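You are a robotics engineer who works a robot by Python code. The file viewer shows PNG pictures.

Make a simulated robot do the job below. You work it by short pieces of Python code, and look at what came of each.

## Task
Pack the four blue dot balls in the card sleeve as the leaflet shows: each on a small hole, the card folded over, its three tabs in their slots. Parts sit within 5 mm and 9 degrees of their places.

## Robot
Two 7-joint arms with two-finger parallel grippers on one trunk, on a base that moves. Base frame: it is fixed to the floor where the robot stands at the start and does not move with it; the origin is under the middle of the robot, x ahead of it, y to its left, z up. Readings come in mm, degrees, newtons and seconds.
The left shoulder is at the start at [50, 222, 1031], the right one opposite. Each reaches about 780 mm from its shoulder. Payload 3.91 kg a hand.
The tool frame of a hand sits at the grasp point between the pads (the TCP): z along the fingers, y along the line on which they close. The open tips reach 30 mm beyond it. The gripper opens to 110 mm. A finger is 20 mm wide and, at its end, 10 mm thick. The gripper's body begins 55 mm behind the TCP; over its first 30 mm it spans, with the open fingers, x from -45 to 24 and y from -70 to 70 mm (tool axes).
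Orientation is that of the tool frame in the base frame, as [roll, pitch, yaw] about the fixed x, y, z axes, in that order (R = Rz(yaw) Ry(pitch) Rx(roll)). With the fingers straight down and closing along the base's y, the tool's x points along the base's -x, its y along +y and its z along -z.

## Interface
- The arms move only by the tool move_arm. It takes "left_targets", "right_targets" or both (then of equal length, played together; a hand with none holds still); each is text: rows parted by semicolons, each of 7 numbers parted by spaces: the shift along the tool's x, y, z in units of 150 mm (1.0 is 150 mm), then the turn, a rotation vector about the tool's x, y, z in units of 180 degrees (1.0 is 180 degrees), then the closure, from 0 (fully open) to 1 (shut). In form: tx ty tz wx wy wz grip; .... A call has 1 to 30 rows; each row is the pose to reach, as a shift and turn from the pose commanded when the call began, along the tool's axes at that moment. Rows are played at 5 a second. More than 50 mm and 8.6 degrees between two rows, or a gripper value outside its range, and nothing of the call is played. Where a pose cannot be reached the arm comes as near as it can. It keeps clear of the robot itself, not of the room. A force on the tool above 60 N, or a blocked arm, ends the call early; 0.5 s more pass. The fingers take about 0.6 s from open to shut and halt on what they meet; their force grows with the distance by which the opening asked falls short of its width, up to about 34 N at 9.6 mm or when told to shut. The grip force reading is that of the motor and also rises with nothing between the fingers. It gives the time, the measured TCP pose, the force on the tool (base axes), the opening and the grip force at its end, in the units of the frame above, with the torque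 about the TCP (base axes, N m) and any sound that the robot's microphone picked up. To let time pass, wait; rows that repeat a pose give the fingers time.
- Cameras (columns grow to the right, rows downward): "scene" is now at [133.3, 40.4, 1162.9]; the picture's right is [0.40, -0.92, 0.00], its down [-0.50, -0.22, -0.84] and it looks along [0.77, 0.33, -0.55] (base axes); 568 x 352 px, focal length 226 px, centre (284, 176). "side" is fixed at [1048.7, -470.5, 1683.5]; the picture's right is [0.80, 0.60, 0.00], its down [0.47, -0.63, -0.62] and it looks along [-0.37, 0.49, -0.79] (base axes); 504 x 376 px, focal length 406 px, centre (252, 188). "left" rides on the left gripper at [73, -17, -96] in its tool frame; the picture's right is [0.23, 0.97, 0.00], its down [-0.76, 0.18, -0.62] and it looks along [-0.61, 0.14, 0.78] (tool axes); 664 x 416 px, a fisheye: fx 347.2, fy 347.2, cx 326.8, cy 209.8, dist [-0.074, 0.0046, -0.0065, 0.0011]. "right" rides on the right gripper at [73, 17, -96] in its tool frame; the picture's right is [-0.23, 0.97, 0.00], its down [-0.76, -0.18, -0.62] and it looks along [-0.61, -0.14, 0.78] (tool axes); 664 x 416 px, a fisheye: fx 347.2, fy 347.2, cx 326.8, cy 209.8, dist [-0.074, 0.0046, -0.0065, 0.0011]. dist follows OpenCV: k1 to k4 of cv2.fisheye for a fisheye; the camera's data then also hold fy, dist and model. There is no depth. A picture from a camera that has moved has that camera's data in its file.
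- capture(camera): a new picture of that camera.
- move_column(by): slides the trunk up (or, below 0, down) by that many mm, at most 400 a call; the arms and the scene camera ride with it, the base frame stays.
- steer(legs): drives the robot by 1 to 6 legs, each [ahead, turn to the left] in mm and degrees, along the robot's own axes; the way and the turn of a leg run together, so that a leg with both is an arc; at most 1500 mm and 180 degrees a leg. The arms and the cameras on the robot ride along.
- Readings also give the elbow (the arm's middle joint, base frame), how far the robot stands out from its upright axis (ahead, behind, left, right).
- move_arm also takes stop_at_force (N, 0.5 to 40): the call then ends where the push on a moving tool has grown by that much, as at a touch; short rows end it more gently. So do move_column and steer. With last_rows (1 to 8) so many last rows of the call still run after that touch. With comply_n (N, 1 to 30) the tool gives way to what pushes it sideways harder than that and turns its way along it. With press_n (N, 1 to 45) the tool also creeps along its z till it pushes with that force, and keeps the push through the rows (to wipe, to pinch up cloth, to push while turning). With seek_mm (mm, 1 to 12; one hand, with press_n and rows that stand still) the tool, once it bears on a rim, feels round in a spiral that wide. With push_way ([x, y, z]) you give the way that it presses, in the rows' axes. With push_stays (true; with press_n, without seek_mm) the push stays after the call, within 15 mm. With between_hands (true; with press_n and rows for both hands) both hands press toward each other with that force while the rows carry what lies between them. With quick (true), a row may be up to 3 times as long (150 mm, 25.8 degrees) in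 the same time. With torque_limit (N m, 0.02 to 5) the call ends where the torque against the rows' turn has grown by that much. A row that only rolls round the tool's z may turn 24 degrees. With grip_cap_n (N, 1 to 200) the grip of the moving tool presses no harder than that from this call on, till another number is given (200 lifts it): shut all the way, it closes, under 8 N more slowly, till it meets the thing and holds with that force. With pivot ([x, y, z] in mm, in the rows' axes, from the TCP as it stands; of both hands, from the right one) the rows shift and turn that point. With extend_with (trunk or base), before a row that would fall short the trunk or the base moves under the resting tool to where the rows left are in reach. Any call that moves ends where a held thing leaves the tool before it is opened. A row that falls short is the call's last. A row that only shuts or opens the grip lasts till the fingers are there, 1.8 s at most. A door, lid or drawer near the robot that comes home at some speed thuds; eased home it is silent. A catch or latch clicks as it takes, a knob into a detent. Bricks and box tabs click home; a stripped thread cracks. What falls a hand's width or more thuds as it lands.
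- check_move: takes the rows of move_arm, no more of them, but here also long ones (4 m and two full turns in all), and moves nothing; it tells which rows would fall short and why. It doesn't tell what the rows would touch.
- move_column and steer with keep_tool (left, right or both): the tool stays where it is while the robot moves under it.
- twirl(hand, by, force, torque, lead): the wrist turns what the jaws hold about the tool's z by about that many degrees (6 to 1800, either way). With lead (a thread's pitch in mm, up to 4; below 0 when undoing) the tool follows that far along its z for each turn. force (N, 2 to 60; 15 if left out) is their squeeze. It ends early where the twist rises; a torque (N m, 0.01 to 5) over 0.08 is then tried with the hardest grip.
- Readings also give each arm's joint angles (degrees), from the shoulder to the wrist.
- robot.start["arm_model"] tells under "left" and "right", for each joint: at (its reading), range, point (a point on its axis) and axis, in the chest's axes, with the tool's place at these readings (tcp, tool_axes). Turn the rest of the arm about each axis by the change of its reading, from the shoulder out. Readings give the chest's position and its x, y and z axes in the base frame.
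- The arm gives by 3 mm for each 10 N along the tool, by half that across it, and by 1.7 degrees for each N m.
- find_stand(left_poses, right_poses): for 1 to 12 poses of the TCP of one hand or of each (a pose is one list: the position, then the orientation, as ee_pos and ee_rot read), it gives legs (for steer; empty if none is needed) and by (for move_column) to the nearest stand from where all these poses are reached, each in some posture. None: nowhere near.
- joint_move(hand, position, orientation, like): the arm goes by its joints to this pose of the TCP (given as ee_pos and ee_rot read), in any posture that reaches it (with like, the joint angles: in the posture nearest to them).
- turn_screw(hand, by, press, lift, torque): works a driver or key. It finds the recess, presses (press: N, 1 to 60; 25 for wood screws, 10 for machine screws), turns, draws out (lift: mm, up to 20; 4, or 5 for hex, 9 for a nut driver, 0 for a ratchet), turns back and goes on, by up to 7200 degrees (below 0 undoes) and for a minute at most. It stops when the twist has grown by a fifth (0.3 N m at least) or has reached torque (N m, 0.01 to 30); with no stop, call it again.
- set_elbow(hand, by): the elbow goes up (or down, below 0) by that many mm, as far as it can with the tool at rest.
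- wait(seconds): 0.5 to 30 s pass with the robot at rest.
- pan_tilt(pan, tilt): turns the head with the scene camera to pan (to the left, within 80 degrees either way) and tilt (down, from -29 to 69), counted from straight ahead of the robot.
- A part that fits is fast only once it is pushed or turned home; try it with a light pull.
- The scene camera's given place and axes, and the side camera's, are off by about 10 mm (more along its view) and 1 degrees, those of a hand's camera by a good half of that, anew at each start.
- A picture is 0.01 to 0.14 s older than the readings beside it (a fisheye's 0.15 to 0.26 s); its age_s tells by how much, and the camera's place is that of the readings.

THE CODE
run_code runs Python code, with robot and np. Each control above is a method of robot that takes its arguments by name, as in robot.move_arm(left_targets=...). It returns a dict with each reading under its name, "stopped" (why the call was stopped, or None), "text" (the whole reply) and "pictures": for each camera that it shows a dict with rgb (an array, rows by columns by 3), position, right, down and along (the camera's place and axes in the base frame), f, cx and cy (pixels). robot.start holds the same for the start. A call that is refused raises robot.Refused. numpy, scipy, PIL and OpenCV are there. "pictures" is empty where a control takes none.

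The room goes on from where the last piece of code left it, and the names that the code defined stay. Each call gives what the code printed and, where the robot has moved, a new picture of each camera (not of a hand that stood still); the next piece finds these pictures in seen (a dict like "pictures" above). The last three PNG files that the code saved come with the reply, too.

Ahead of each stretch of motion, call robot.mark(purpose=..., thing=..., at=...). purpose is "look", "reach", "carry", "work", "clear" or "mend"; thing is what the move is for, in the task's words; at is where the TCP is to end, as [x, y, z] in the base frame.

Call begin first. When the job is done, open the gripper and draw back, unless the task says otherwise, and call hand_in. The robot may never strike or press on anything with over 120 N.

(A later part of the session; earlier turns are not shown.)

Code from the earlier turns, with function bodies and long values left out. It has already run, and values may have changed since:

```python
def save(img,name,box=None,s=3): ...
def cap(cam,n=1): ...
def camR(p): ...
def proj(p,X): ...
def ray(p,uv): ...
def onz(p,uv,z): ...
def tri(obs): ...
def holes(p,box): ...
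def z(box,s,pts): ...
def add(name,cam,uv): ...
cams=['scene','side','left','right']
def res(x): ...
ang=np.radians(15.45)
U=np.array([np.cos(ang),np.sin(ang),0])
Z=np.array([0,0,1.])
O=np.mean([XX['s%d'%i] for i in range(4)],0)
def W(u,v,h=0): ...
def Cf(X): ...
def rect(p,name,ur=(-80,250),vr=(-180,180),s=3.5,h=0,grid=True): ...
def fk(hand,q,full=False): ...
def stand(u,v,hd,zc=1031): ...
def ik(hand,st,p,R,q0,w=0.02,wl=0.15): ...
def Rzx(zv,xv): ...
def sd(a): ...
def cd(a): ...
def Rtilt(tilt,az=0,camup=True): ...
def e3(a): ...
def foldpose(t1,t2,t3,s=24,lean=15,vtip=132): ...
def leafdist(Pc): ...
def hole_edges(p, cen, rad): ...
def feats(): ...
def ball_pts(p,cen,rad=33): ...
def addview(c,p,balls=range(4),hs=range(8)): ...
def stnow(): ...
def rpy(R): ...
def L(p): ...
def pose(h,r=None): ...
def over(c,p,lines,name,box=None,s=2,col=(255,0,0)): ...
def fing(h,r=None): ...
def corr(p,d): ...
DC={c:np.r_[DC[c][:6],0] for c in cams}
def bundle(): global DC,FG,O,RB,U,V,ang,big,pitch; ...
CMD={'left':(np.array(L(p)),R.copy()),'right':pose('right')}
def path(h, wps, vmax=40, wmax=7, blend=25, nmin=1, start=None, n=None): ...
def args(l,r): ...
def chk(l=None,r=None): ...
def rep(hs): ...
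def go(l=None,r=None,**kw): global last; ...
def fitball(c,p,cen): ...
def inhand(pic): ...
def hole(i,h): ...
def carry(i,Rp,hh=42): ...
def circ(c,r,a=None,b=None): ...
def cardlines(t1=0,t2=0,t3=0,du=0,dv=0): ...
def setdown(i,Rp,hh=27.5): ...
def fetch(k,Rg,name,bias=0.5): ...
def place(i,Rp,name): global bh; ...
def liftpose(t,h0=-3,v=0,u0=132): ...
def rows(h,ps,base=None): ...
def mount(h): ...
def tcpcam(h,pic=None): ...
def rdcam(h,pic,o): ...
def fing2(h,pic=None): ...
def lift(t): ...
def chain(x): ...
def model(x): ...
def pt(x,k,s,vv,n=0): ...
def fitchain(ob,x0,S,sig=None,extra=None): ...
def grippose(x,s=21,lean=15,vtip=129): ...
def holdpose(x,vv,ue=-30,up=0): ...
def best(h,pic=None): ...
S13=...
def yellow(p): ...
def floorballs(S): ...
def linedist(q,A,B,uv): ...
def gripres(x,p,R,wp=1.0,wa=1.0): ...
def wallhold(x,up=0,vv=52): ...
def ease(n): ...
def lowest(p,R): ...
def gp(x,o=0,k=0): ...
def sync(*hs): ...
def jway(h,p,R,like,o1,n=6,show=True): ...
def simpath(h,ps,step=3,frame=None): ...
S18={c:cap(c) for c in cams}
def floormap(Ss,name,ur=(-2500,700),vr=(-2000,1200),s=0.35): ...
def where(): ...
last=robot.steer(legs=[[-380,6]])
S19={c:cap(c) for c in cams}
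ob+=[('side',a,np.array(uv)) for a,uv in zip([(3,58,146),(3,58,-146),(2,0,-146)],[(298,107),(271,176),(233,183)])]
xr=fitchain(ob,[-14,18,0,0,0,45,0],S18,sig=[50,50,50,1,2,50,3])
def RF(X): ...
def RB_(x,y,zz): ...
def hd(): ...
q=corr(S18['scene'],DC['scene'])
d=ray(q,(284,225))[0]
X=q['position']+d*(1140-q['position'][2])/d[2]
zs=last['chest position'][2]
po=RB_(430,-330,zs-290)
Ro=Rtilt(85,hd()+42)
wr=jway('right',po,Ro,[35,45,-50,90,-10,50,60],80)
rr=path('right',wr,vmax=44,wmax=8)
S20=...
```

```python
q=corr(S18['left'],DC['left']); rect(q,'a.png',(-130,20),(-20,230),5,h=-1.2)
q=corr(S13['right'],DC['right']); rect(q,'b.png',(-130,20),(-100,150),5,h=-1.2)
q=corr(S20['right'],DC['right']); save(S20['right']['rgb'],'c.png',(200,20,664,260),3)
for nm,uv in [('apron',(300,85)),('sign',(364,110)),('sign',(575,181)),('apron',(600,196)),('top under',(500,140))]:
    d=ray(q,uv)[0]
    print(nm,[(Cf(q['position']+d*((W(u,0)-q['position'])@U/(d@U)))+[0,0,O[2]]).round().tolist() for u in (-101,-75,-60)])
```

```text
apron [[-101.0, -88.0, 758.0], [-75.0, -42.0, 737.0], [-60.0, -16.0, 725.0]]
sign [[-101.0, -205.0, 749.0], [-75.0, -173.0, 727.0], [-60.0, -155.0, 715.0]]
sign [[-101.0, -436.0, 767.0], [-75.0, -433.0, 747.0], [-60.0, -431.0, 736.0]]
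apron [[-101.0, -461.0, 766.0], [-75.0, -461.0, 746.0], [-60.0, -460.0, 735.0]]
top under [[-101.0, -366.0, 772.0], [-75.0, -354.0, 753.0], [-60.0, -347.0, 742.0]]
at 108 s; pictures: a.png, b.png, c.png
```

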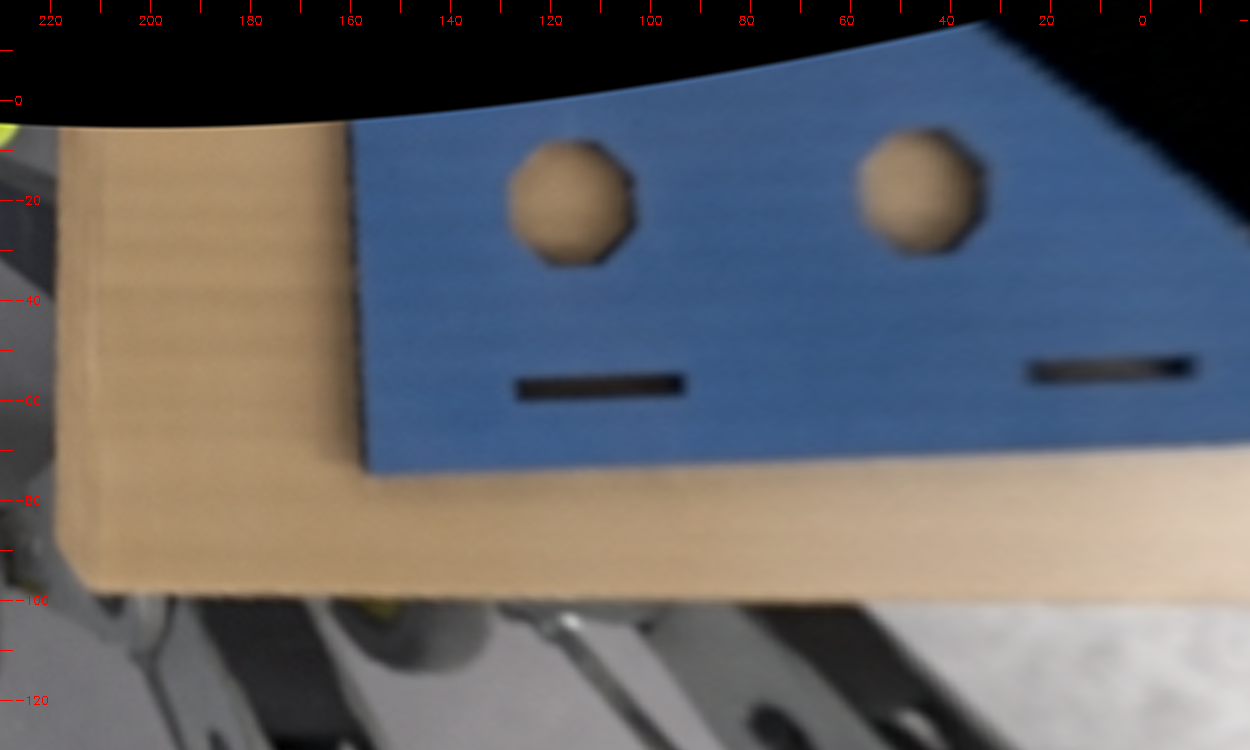

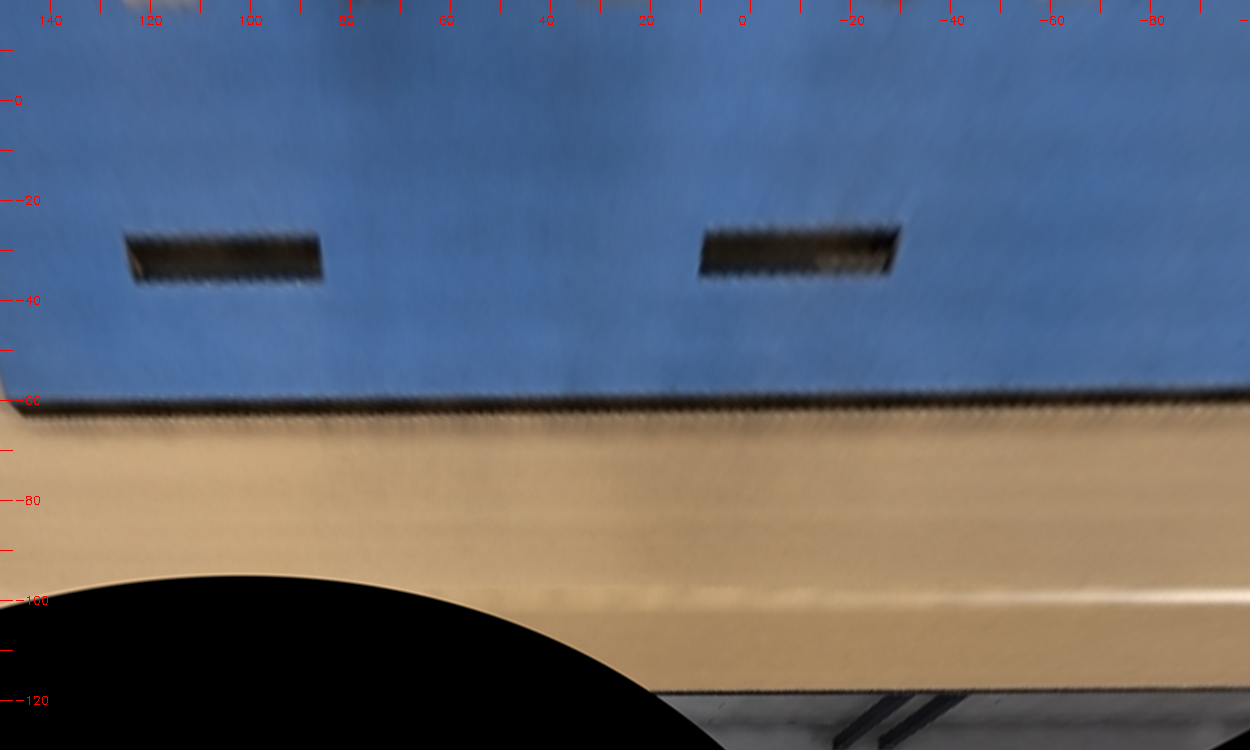

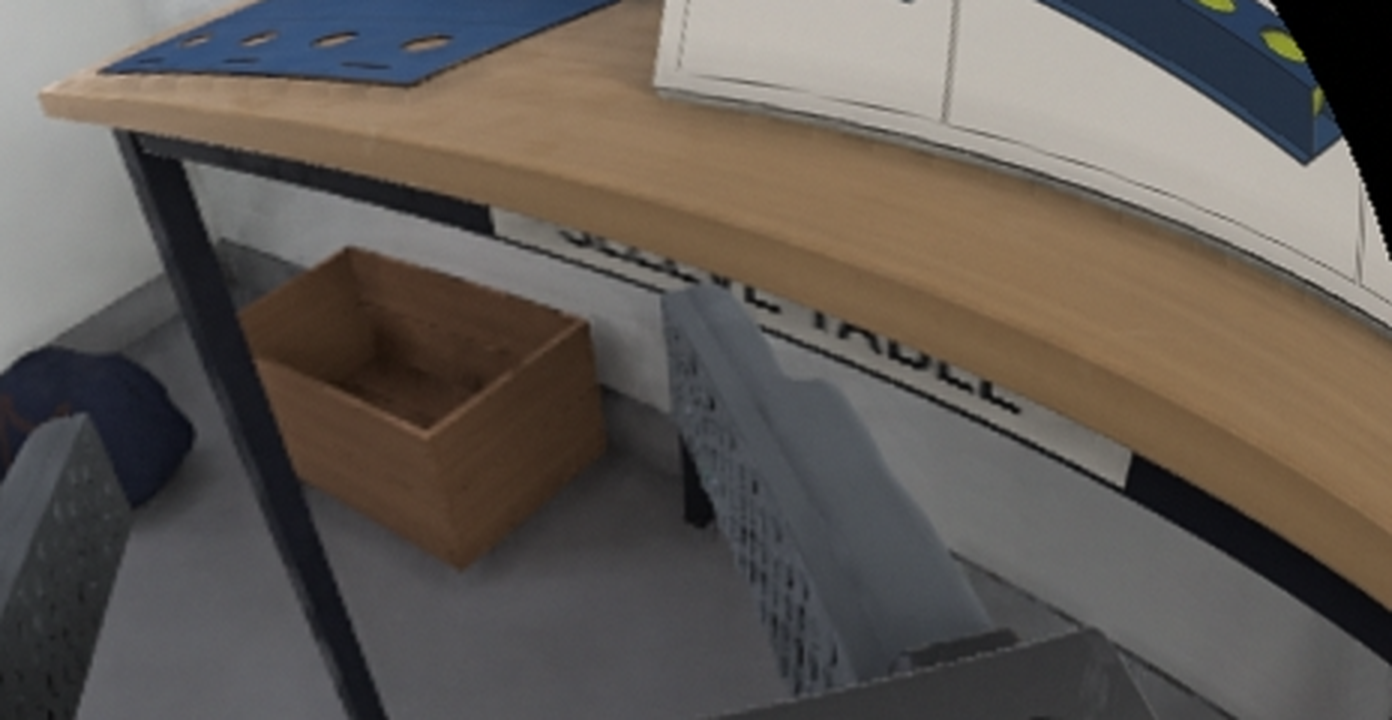

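```python
for a,b in [((364,98.7),(764/2.5,351/2.5)),((575,182),(971/2.5,356/2.5))]:
    X,e=tri([(corr(S20['right'],DC['right']),np.array(a)),(corr(S20['scene'],DC['scene']),np.array(b))]); print((Cf(X)+[0,0,O[2]]).round(),e)
xr=np.array([-17,12.5,2.0,0,0,34,0]); Ps,E,vv=chain(xr)
Rl=Rzx(E[0]*cd(2)-Z*sd(2),-vv)
def upper(tip,o,R=None):   # TCP for the upper finger's inner tip edge at 'tip'
    R=Rl if R is None else R
    return tip-30*R[:,2]+(o/2)*R[:,1]
tip0=pt(xr,0,32,-50); tip0[2]=802.5
robot.mark(purpose="mend",thing="card sleeve, to rake the fallen balls with",at=L(upper(tip0,108)))
last=robot.move_column(by=-130); where(); sync('left','right')
pp=upper(tip0+14*Z-95*E[0],108)
for like in ([30,10,-20,100,0,20,100],[40,20,-50,100,-100,40,-120]):
    wl=jway('left',pp,Rl,like,108)
    l=path('left',wl+[(upper(tip0+12*Z,108),Rl,108)],vmax=44,wmax=8); print(len(l)); simpath('left',l,4); chk(l[:30])
```

```text
[ -67. -170.  741.] [array([ 0.8, -1.9]), array([-0.1,  0.8])]
[ -64. -432.  738.] [array([0.1, 0.1]), array([-0., -0.])]
robot [-747. -125.] z 1008.8 heading 9.3 out [487.0, 293.0, 581.0, 511.0] travel [-250.0, 232.0] None None
left [ 106.   87. -110.  122.  -91.   86.    7.] -> [ 20.  -8. -33.  80. -62. -30. 155.] 0.1
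38
 tcp [-470.  283.    2.] cam [-396.  282.   99.] wr [-472.  290.  192.] el [-738.  401.  213.] [ 106.   85. -110.  121.  -90.   84.   10.] 0.0
 tcp [-362.  169.    6.] cam [-312.  225.  102.] wr [-404.  234.  179.] el [-645.  387.  222.] [  98.   67. -105.  113.  -80.   59.   36.] 0.0
 tcp [-300.   51.   21.] cam [-270.  155.   77.] wr [-362.  174.  152.] el [-579.  358.  203.] [  90.   53. -100.  107.  -70.   37.   56.] 0.0
 tcp [-267.  -36.   51.] cam [-257.   86.   47.] wr [-341.  123.  124.] el [-541.  327.  166.] [ 80.  43. -92. 102. -57.  21.  66.] 0.0
 tcp [-238.  -78.   77.] cam [-256.   28.   20.] wr [-330.   87.   94.] el [-531.  294.  103.] [ 65.  35. -77.  97. -44.  12.  71.] 0.0
 tcp [-211. -103.   96.] cam [-262.  -37.    7.] wr [-329.   44.   67.] el [-535.  243.   35.] [ 50.  24. -62.  93. -36.   4.  77.] 0.0
 tcp [-185.  -93.   87.] cam [-266.  -78.   -2.] wr [-331.   17.   35.] el [-564.  175.  -27.] [ 35.  11. -45.  89. -32.   0.  81.] 0.0
 tcp [-167.  -77.   56.] cam [-268. -112.   -3.] wr [-341.  -17.    8.] el [-602.   85.  -60.] [ 22.  -6. -29.  86. -36.  -4.  90.] 0.0
 tcp [-164.  -54.   -7.] cam [-264. -123.  -15.] wr [-353.  -43.  -24.] el [-608.   87.  -62.] [ 21.  -5. -36.  82. -68. -25. 150.] 0.1
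 tcp [-80. -40. -39.] cam [-172. -116.  -19.] wr [-269.  -46.  -33.] el [-543.   45.  -15.] [ 35. -16. -23.  53. -80. -21. 172.] 1.1
 tcp [-67. -39. -40.] cam [-160. -116.  -19.] wr [-257.  -46.  -33.] el [-536.   31.   -4.] [ 37. -19. -16.  48. -87. -17. 172.] 4.2
check: every row is in reach
left [ 106.   87. -110.  122.  -91.   86.    7.] -> [  12.  -23.   -8.   79. -164.    2. -126.] 24.2
27
 tcp [-472.  288.    3.] cam [-399.  279.  100.] wr [-475.  289.  193.] el [-740.  401.  213.] [ 106.   86. -110.  122.  -91.   85.    6.] 0.0
 tcp [-373.  244.   14.] cam [-338.  202.  122.] wr [-424.  242.  197.] el [-668.  393.  229.] [ 104.   71. -108.  117.  -99.   72.   -9.] 0.0
 tcp [-287.  155.   28.] cam [-307.  105.  137.] wr [-384.  182.  189.] el [-600.  368.  232.] [ 100.   57. -106.  112. -107.   54.  -22.] 0.0
 tcp [-222.   41.   53.] cam [-296.   14.  146.] wr [-350.  118.  170.] el [-541.  330.  219.] [  94.   44. -102.  106. -120.   34.  -29.] 0.0
 tcp [-177.  -59.   91.] cam [-288.  -60.  140.] wr [-324.   55.  130.] el [-516.  266.   86.] [  62.   28.  -67.   97. -146.   26.  -47.] 0.1
 tcp [-148.  -61.   50.] cam [-264.  -97.   64.] wr [-327.    1.   33.] el [-599.   47.  -52.] [  22.  -14.  -17.   86. -153.   19. -117.] 0.3
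 tcp [-114.  -41.  -39.] cam [-207. -117.  -18.] wr [-304.  -48.  -32.] el [-585.    6.  -32.] [  24.  -23.  -10.   61. -114.  -11. -172.] 12.9
 tcp [-67. -39. -40.] cam [-160. -116.  -19.] wr [-257.  -46.  -33.] el [-536.   15.    2.] [  37.  -23.   -7.   46. -111.  -13. -172.] 1.3
check: left hand would fall short: row 22, 23, 24, 25, 26, 27 (row 22: the arm would meet the robot's body; short by 29.0 mm and 7.0 degrees; another posture of the arm reaches the last pose; with extend_with the robot looks for a place from which the rows are in reach)
at 110 s; pictures: scene, right, left, side
```

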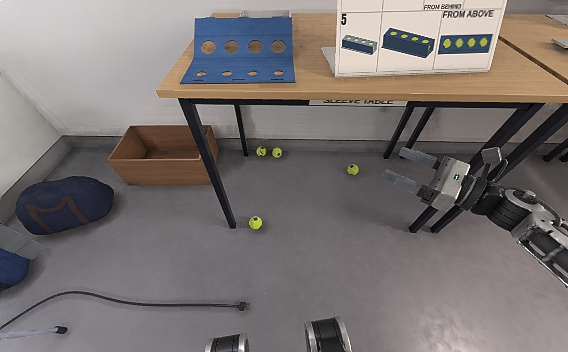

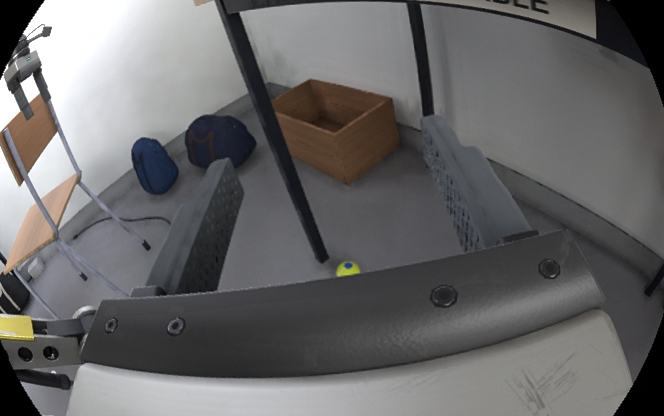

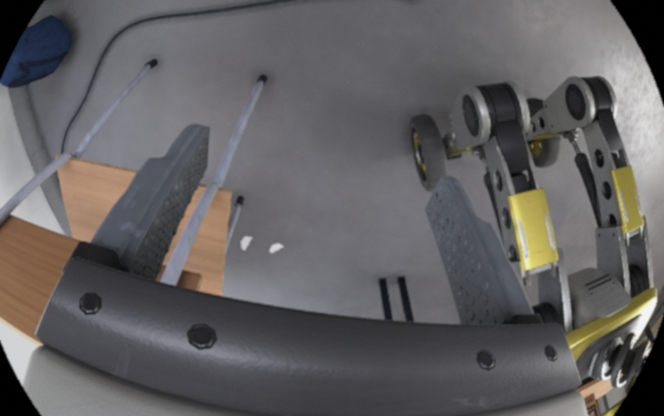

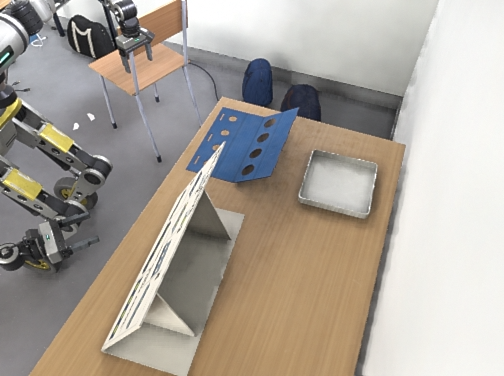

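```python
Rl=Rzx(E[0]*cd(2)-Z*sd(2),vv)
def upper(tip,o,R=None):
    R=Rl if R is None else R
    return tip-30*R[:,2]-(o/2)*R[:,1]
tip0=pt(xr,0,33,0); tip0[2]=802.5
pp=upper(tip0+14*Z-100*E[0],108)
wl=jway('left',pp,Rl,[45,20,-60,85,-70,-35,35],108)
l=path('left',wl+[(upper(tip0+12*Z-75*E[0],108),Rl,108)],vmax=44,wmax=8); print(len(l)); simpath('left',l,2)
chk(l+[(upper(tip0,108),Rl,108),(upper(tip0-70*U,2),Rl,108)])
```

```text
left [ 106.   87. -110.  122.  -91.   86.    7.] -> [ 41.  18. -68.  86. -45. -51.   1.] 0.0
22
 tcp [-470.  283.    1.] cam [-397.  280.   99.] wr [-474.  291.  191.] el [-740.  401.  212.] [ 106.   86. -110.  122.  -90.   84.    7.] 0.0
 tcp [-413.  231.   -3.] cam [-355.  243.  104.] wr [-444.  273.  180.] el [-701.  399.  218.] [ 102.   78. -109.  118.  -84.   68.    7.] 0.0
 tcp [-358.  168.   -0.] cam [-316.  204.  108.] wr [-414.  250.  161.] el [-660.  392.  215.] [  96.   70. -106.  113.  -78.   51.    6.] 0.0
 tcp [-310.  106.    7.] cam [-284.  169.  108.] wr [-388.  221.  137.] el [-622.  379.  200.] [  89.   62. -102.  109.  -71.   34.    4.] 0.0
 tcp [-271.   54.   21.] cam [-259.  141.  105.] wr [-369.  190.  110.] el [-591.  363.  174.] [ 80.  55. -96. 105. -66.  20.   3.] 0.0
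 tcp [-238.   18.   32.] cam [-242.  123.   94.] wr [-357.  158.   82.] el [-571.  343.  140.] [ 71.  49. -89. 102. -62.   7.   3.] 0.0
 tcp [-209.   -6.   40.] cam [-231.  108.   76.] wr [-349.  122.   55.] el [-554.  318.  107.] [ 64.  42. -84.  98. -61.  -7.   5.] 0.0
 tcp [-188.  -11.   34.] cam [-231.  102.   48.] wr [-349.   90.   28.] el [-544.  295.   82.] [ 60.  36. -83.  95. -56. -21.   5.] 0.0
 tcp [-172.  -10.   20.] cam [-236.   93.   16.] wr [-350.   55.    5.] el [-538.  268.   55.] [ 54.  30. -81.  92. -51. -34.   5.] 0.0
 tcp [-169.   -0.  -13.] cam [-255.   85.  -24.] wr [-358.   24.  -18.] el [-540.  242.   29.] [ 49.  25. -78.  89. -45. -47.   5.] 0.0
 tcp [-153.    7.  -38.] cam [-251.   78.  -51.] wr [-342.    2.  -32.] el [-534.  213.   15.] [ 47.  19. -75.  82. -43. -53.   7.] 0.0
 tcp [-143.    8.  -40.] cam [-242.   78.  -53.] wr [-333.    1.  -33.] el [-530.  207.   17.] [ 48.  17. -75.  79. -43. -51.   8.] 0.0
check: every row is in reach
at 110 s; pictures: scene, side
```

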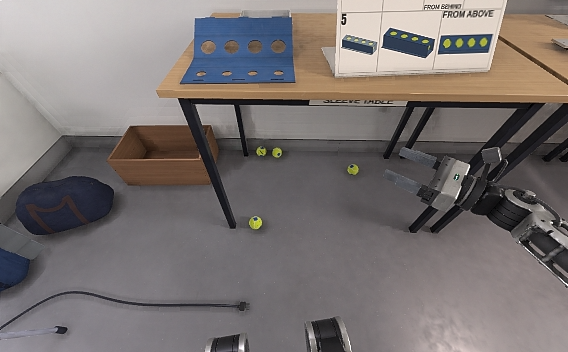

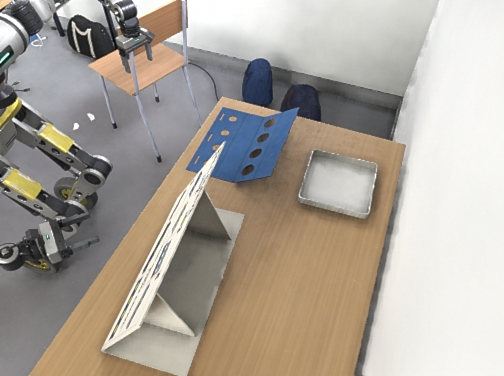

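```python
l=path('left',wl[:-1]+[(pp-8*U,Rl,108),(upper(tip0+12*Z,108),Rl,108)],vmax=44,wmax=8); print(len(l))
for p,R,o in l[-9:]: print(Cf(p+R@[0,54,30]).round(),Cf(p+R@[0,-54,30]).round())
robot.mark(purpose="mend",thing="card sleeve, to rake the fallen balls with",at=L(upper(tip0,108)))
go(l)
if not last['stopped']:
    go([(upper(tip0+h*Z,108),Rl,108) for h in (8,5,3,1.5,0,-1.5,-3,-4.5)],stop_at_force=3)
    sync('left'); p,R=CMD['left']; print((Cf(p+R@[0,54,30])+[0,0,O[2]]).round(1))
    over('side',cap('side'),model(xr),'b.png',(150,60,330,210),6)
```

```text
24
[-163.  -41.   82.] [-140.   -9.  -19.]
[-154.  -33.   75.] [-136.   -8.  -29.]
[-150.  -23.   60.] [-138.   -4.  -46.]
[-147.  -11.   43.] [-142.    1.  -64.]
[-143.    1.   26.] [-144.    6.  -82.]
[-123.    8.   16.] [-126.    9.  -92.]
[-83.  10.  14.] [-86.  10. -94.]
[-48.  11.  14.] [-52.  11. -94.]
[-36.  12.  13.] [-40.  12. -95.]
t 114.8 stopped None {"left joints allow a turn about the tool's z of": [230.0, -190.0]}
  left card [-67.8  13.  -37.7] err [-0.6  2.1  1.9] 0.4 F [ 0.1  0.4 -1.2] T [-0.02 -0.02 -0.02] open 107.4 0.0 q [ 53.   6. -70.  53. -49. -37.  15.] el [-498.  157.   32.]
t 116.9 stopped stopped in row 8 (left hand): the force on the tool changed by as much as was asked; the commanded pose now lies on the row's line, as far along as the tool got {"left joints allow a turn about the tool's z of": [230.0, -170.0], 'stopped in row 8 (left hand)': "the force on the tool changed by as much as was asked; the commanded pose now lies on the row's line, as far along as the tool got"}
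  left card [-67.5  12.4 -51.6] err [-0.1  1.7  4.5] 0.7 F [ 0.1 -0.4  0.6] T [-0.02 -0.   -0.01] open 107.5 0.7 q [ 52.   5. -70.  50. -54. -37.  20.] el [-496.  149.   28.]
[-36.3  12.7 803.1]
at 117 s; pictures: scene, left, side, b.png
```

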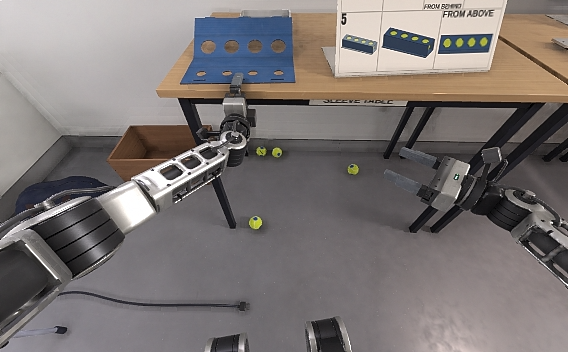

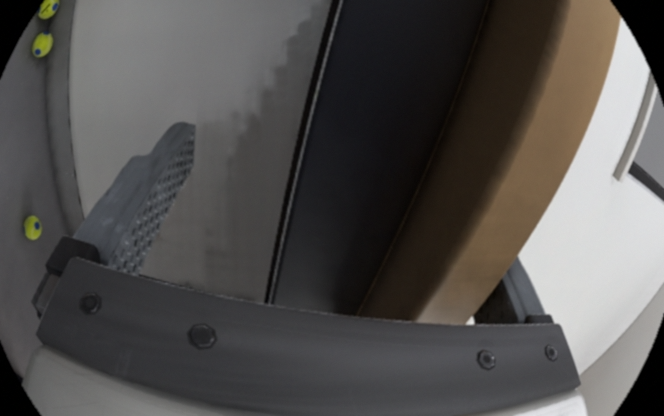

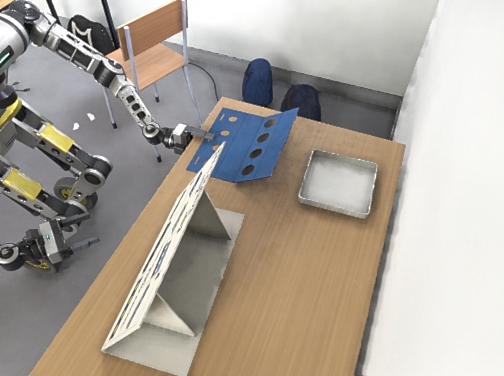

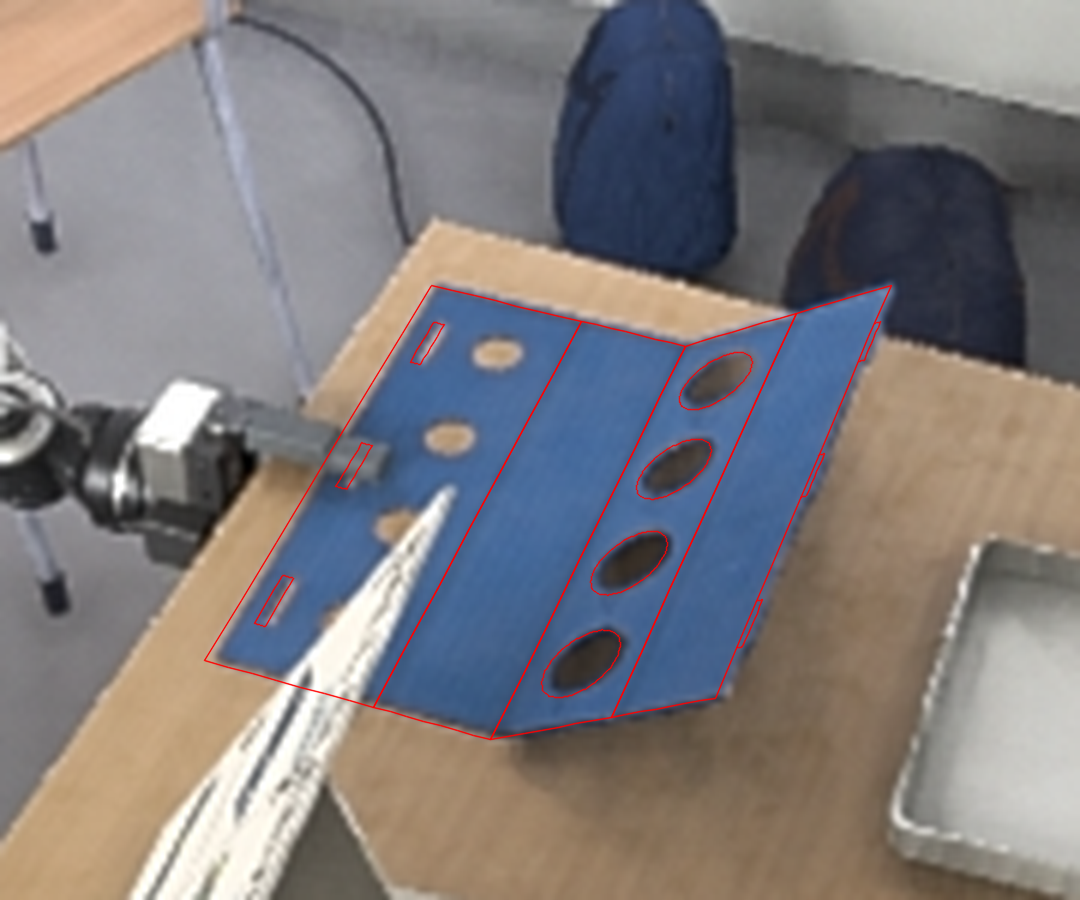

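```python
p0,R0=CMD['left']
go([(p0,R0,108)]*2+[(p0-59*t*U,R0,108) for t in ease(8)],press_n=4,push_way=[float(x) for x in R0.T@-Z])
sync('left'); p,R=CMD['left']; print((Cf(p+R@[0,54,30])+[0,0,O[2]]).round(1))
xo=xr+[-59,0,0,0,0,0,0]
over('side',cap('side'),model(xo),'b.png',(150,60,330,210),6)
over('scene',cap('scene'),model(xo),'a.png',(150,0,330,130),6)
```

```text
t 119.2 stopped None {"left joints allow a turn about the tool's z of": [230.0, -170.0]}
  left card [-126.2   12.5  -51.4] err [ 0.1  0.9 -0. ] 0.3 F [2.  0.5 3.5] T [ 0.01 -0.04  0.  ] open 108.1 1.7 q [ 45.  14. -70.  72. -48. -45.   9.] el [-534.  191.    5.]
[-93.5  13.  802.6]
at 119 s; pictures: scene, left, side, b.png, a.png
```

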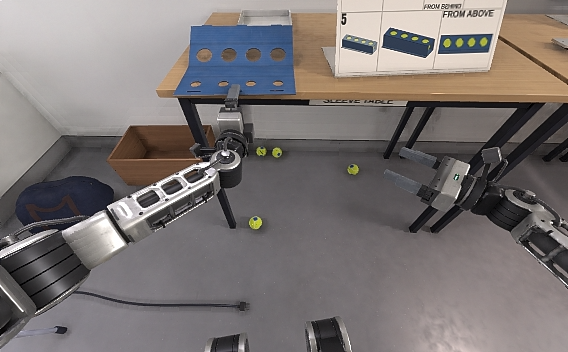

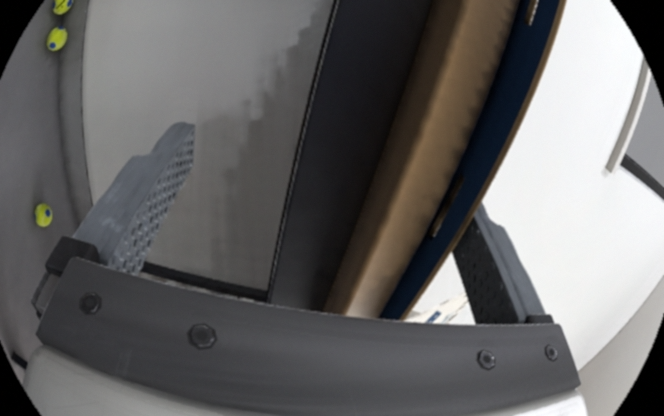

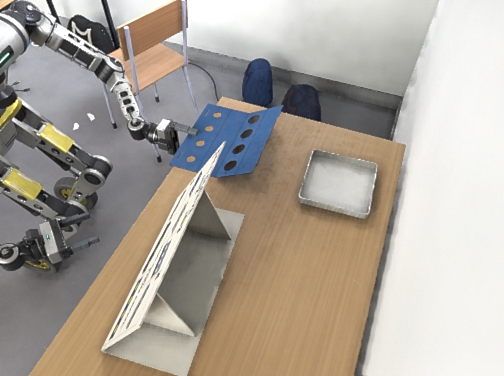

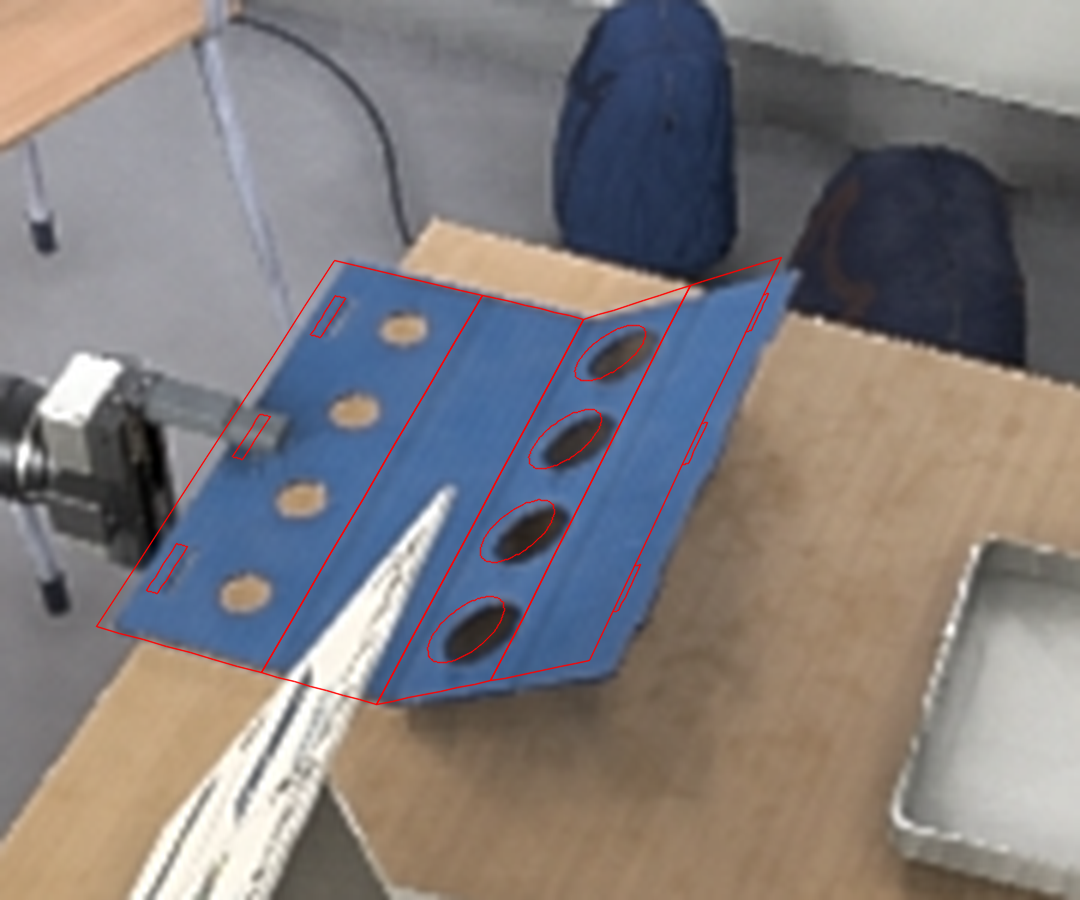

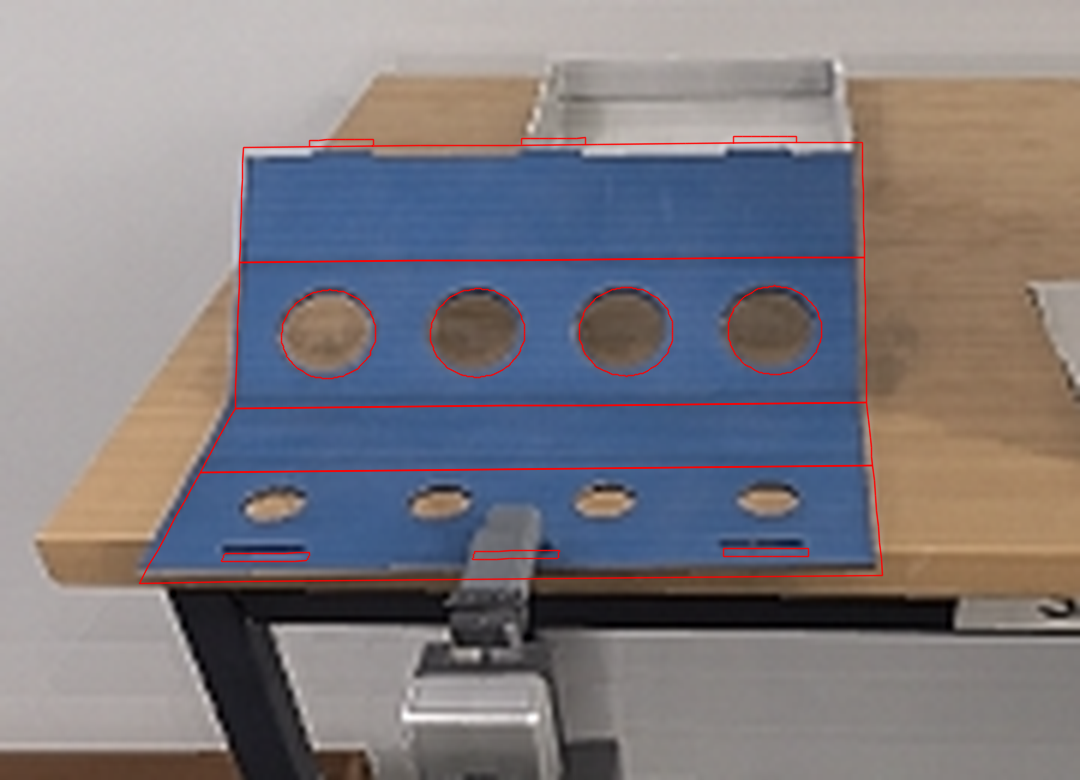

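```python
p0,R0=CMD['left']
go([(p0-d*U,R0,108) for d in (2.5,5,5)],press_n=3,push_way=[float(x) for x in R0.T@-Z])
sync('left'); p,R=CMD['left']; print((Cf(p+R@[0,54,30])+[0,0,O[2]]).round(1))
Rk=Rzx(E[0],vv); tk=W(-105.5,12.5); tk[2]=801.3
def up2(h,o): return (tk+h*Z-30*Rk[:,2]-o/2*Z,Rk,o)
l=[(p+4*Z,R,108),up2(7,108),up2(13,96),up2(17,78),up2(17,58),up2(16,40),up2(13,26),up2(10,20),up2(10,20)]
go(l)
S21={c:cap(c) for c in cams}
save(S21['left']['rgb'],'a.png',(200,0,500,320),3)
```

```text
t 120.0 stopped None {"left joints allow a turn about the tool's z of": [230.0, -160.0]}
  left card [-130.5   11.8  -51.2] err [-0.3 -0.2  0.5] 0.1 F [1.6 0.6 2.9] T [-0.01 -0.02  0.  ] open 107.7 1.3 q [ 45.  15. -70.  73. -48. -46.   8.] el [-535.  196.    3.]
[-98.8  12.3 802.3]
t 122.2 stopped None {'left_mean force': [-0.16, -0.03, 0.01], 'right_mean force': [0.02, 0.1, 0.38], "left joints allow a turn about the tool's z of": [230.0, -150.0]}
  left card [-135.5   11.2   -0.3] err [ 0.1 -0.3 -0.4] 0.3 F [-0.4 -0.5  0.8] T [-0.02  0.03 -0.05] open 20.2 0.0 q [ 47.  17. -67.  82. -41. -49.  -0.] el [-532.  207.   11.]
at 122 s; pictures: scene, left, side, a.png
```

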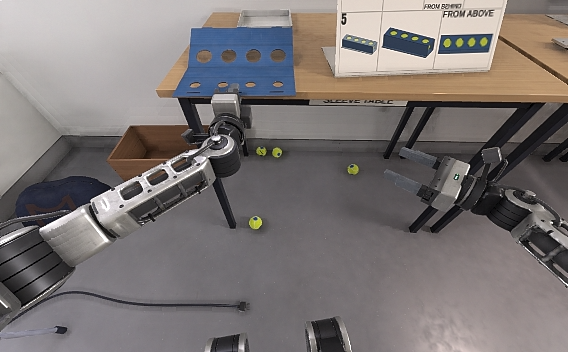

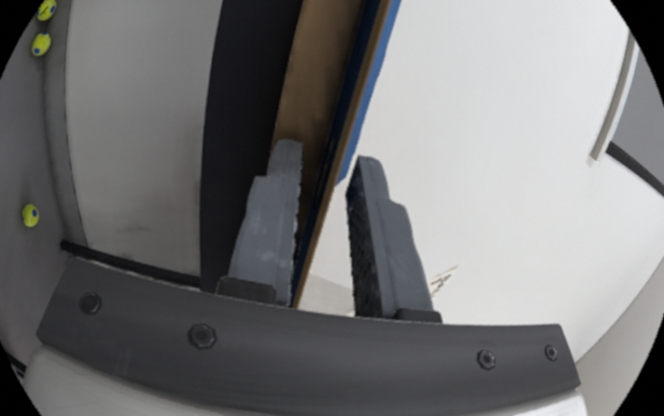

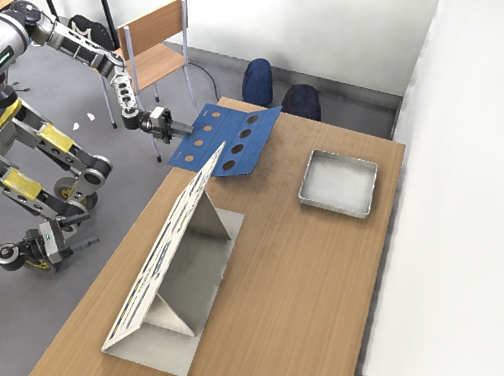

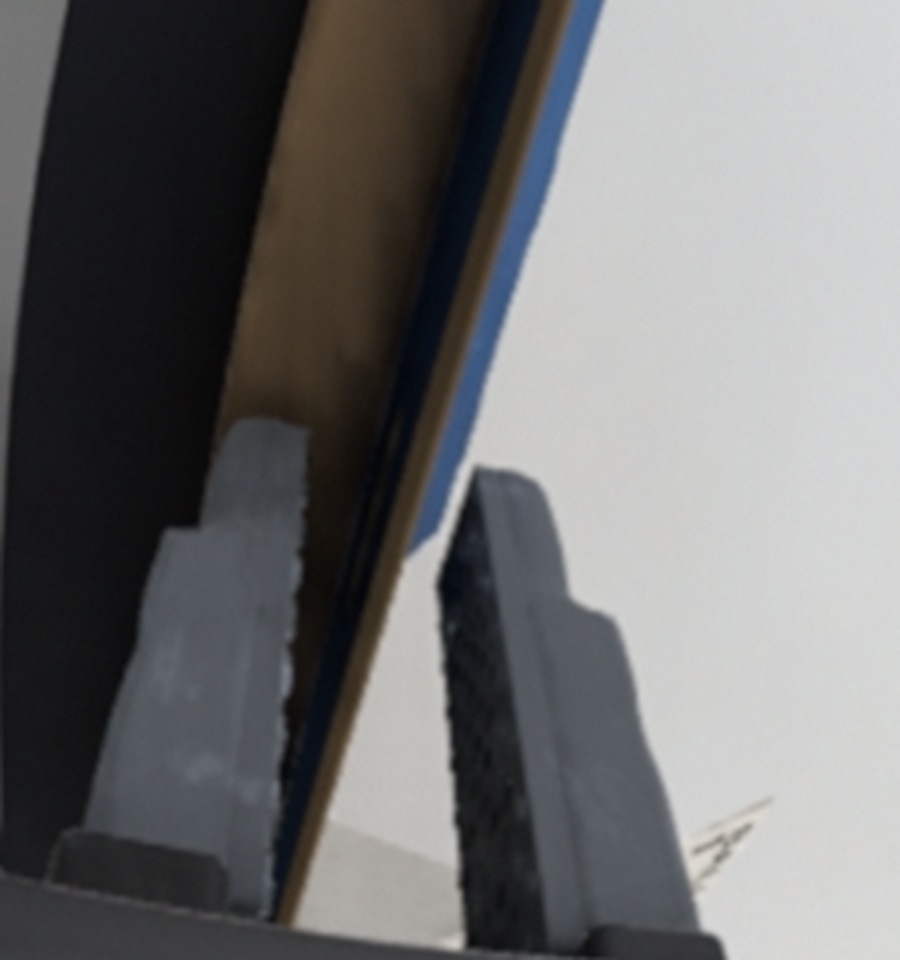

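```python
go([(*CMD['left'],0)],grip_cap_n=200)
assert last['left_opening']>1
PK=(CMD['left'][0].copy(),CMD['left'][1].copy()); STK=stnow()
sync('right'); zs=last['chest position'][2]
po=RB_(440,-235,zs-240); Ro=Rtilt(76,hd()+45)
l=path('left',[(CMD['left'][0]+45*Z-10*U,CMD['left'][1],0)],n=7); rr=path('right',[(po,Ro,110)],n=7)
if chk(l,rr):
    go(l,rr)
    S22={c:cap(c) for c in cams}
    last=robot.steer(legs=[[-255,0]]); where(); sync('left','right'); rep(['left','right'])
save(S22['side']['rgb'],'a.png',(130,50,330,210),5)
```

```text
t 122.8 stopped None {'left_mean force': [-0.7, -0.05, 0.04], 'right_mean force': [0.0, -0.29, -0.14], "left joints allow a turn about the tool's z of": [230.0, -150.0]}
  left card [-135.6   11.2    0.1] err [-0.1 -0.3  0. ] 0.1 F [-1.2  0.2  1.9] T [-0.06 -0.07 -0.03] open 1.9 33.8 q [ 47.  17. -67.  82. -41. -49.  -0.] el [-532.  207.   11.]
check: every row is in reach
t 125.4 stopped None {"left joints allow a turn about the tool's z of": [230.0, -140.0], "right joints allow a turn about the tool's z of": [340.0, -110.0]}
  left card [-146.2   11.6   46.1] err [-0.8 -0.1  1. ] 0.2 F [-0.2  0.4  0. ] T [-0.03  0.04  0.  ] open 1.9 33.8 q [ 49.  19. -66.  91. -33. -54.  -9.] el [-532.  216.   23.]
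  right card [-275.5 -284.5  -35.1] err [-0.4  0.5 -1.4] 0.3 F [ 0.6 -0.4  0.5] T [0.02 0.   0.01] open 108.4 0.0 q [ -5.  65. -19. 113. -48.  15. -78.] el [-613. -597.   75.]
robot [-1001.  -167.] z 1008.1 heading 9.3 out [646.0, 293.0, 372.0, 562.0] travel [-250.0, 233.0] None None
t 127.4 stopped None {}
  left card [-400.7  -31.    44.7] err [-0.5 -0.2  0. ] 0.1 F [-0.  -0.1 -0.9] T [ 0.02  0.03 -0.02] open 1.9 34.2 q [ 49.  19. -66.  91. -33. -54.  -9.] el [-780.  175.   22.]
  right card [-528.7 -327.2  -36.1] err [ 0.2  0.1 -0.3] 0.1 F [-0.8  0.1 -0.3] T [ 0.01 -0.   -0.01] open 108.4 0.0 q [ -5.  65. -19. 114. -48.  15. -78.] el [-865. -644.   72.]
at 127 s; pictures: scene, right, left, side, a.png
```

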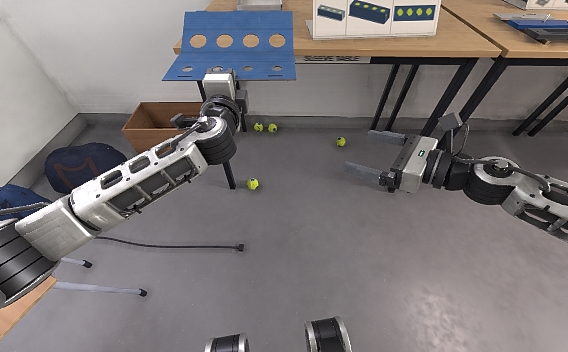

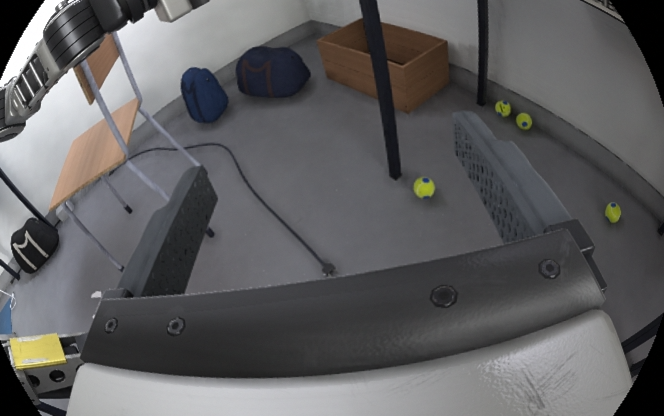

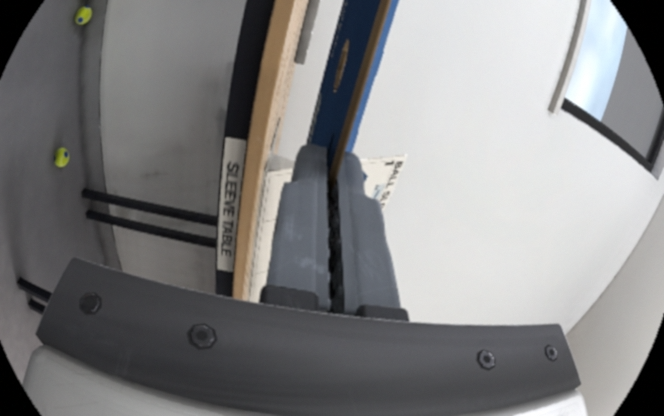

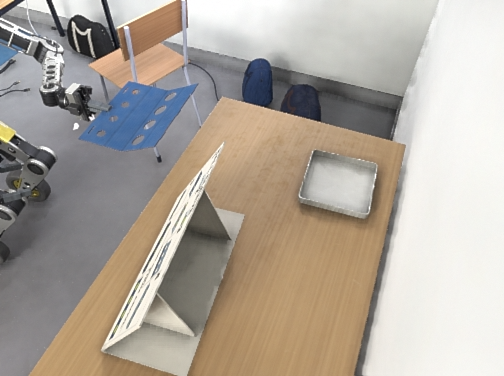

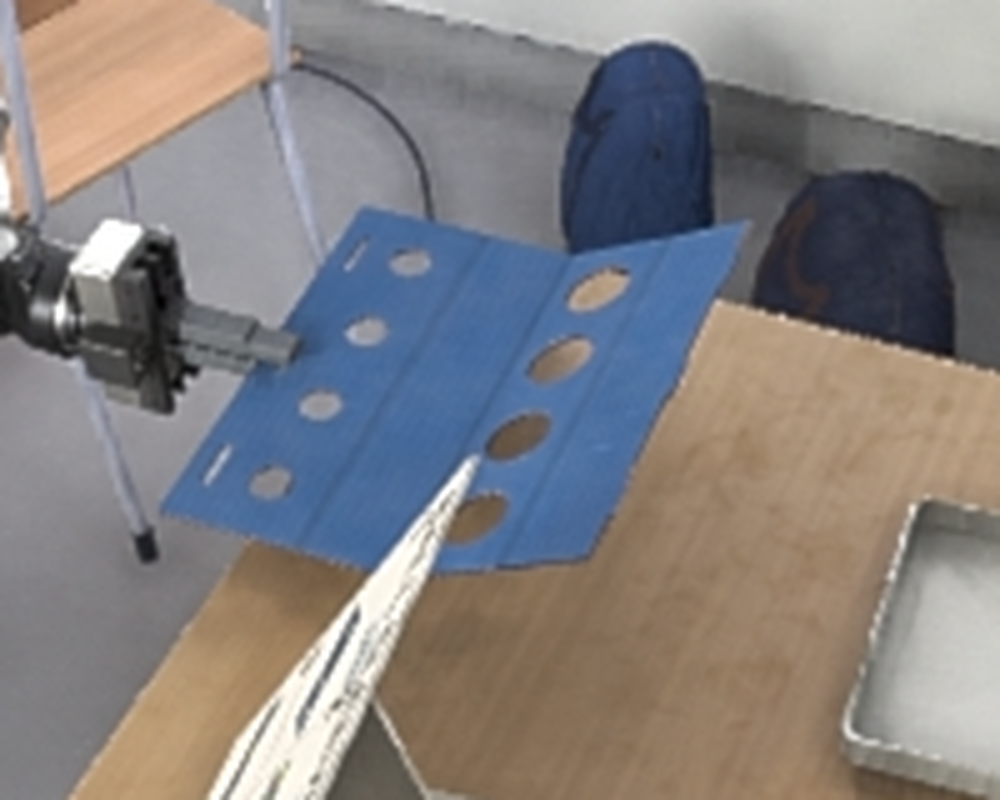

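```python
robot.mark(purpose="mend",thing="fallen blue dot balls, to rake them out with the card",at=L(W(380,-42,-480)))
last=robot.move_column(by=-249); where(); sync('left','right'); rep(['left','right'])
S23={c:cap(c) for c in cams}
FB=[]
for c in ('scene','right'):
    print(c,[(uv.round(1).tolist(),a,Cf(onz(corr(S23[c],DC[c]),uv,33))[0,:2].round().tolist()) for uv,a in yellow(S23[c])])
```

```text
robot [-1002.  -167.] z 758.3 heading 9.3 out [646.0, 293.0, 372.0, 562.0] travel [-1.0, 482.0] None None
t 131.1 stopped None {}
  left card [-401.4  -30.1 -203.5] err [-0.4  0.2 -0.2] 0.1 F [0.4 0.1 0.5] T [-0.01  0.05 -0.01] open 1.9 34.1 q [ 49.  19. -66.  91. -33. -54.  -9.] el [-783.  175. -222.]
  right card [-529.5 -326.9 -282.7] err [-0.3 -0.1  0.9] 0.0 F [ 0.7  0.  -1. ] T [ 0.02 -0.02  0.03] open 108.4 0.0 q [ -5.  65. -19. 114. -48.  15. -78.] el [-865. -644. -173.]
scene [([255.1, 96.5], 61, [481.0, 64.0]), ([270.3, 96.5], 51, [482.0, -36.0]), ([349.0, 110.7], 72, [332.0, -525.0]), ([247.4, 153.9], 117, [-51.0, 48.0])]
right [([508.6, 55.0], 166, [476.0, 58.0]), ([532.4, 66.7], 195, [472.0, -43.0]), ([422.1, 126.0], 415, [-53.0, 44.0]), ([641.3, 162.0], 240, [330.0, -526.0])]
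at 131 s; pictures: scene, right, left, side
```

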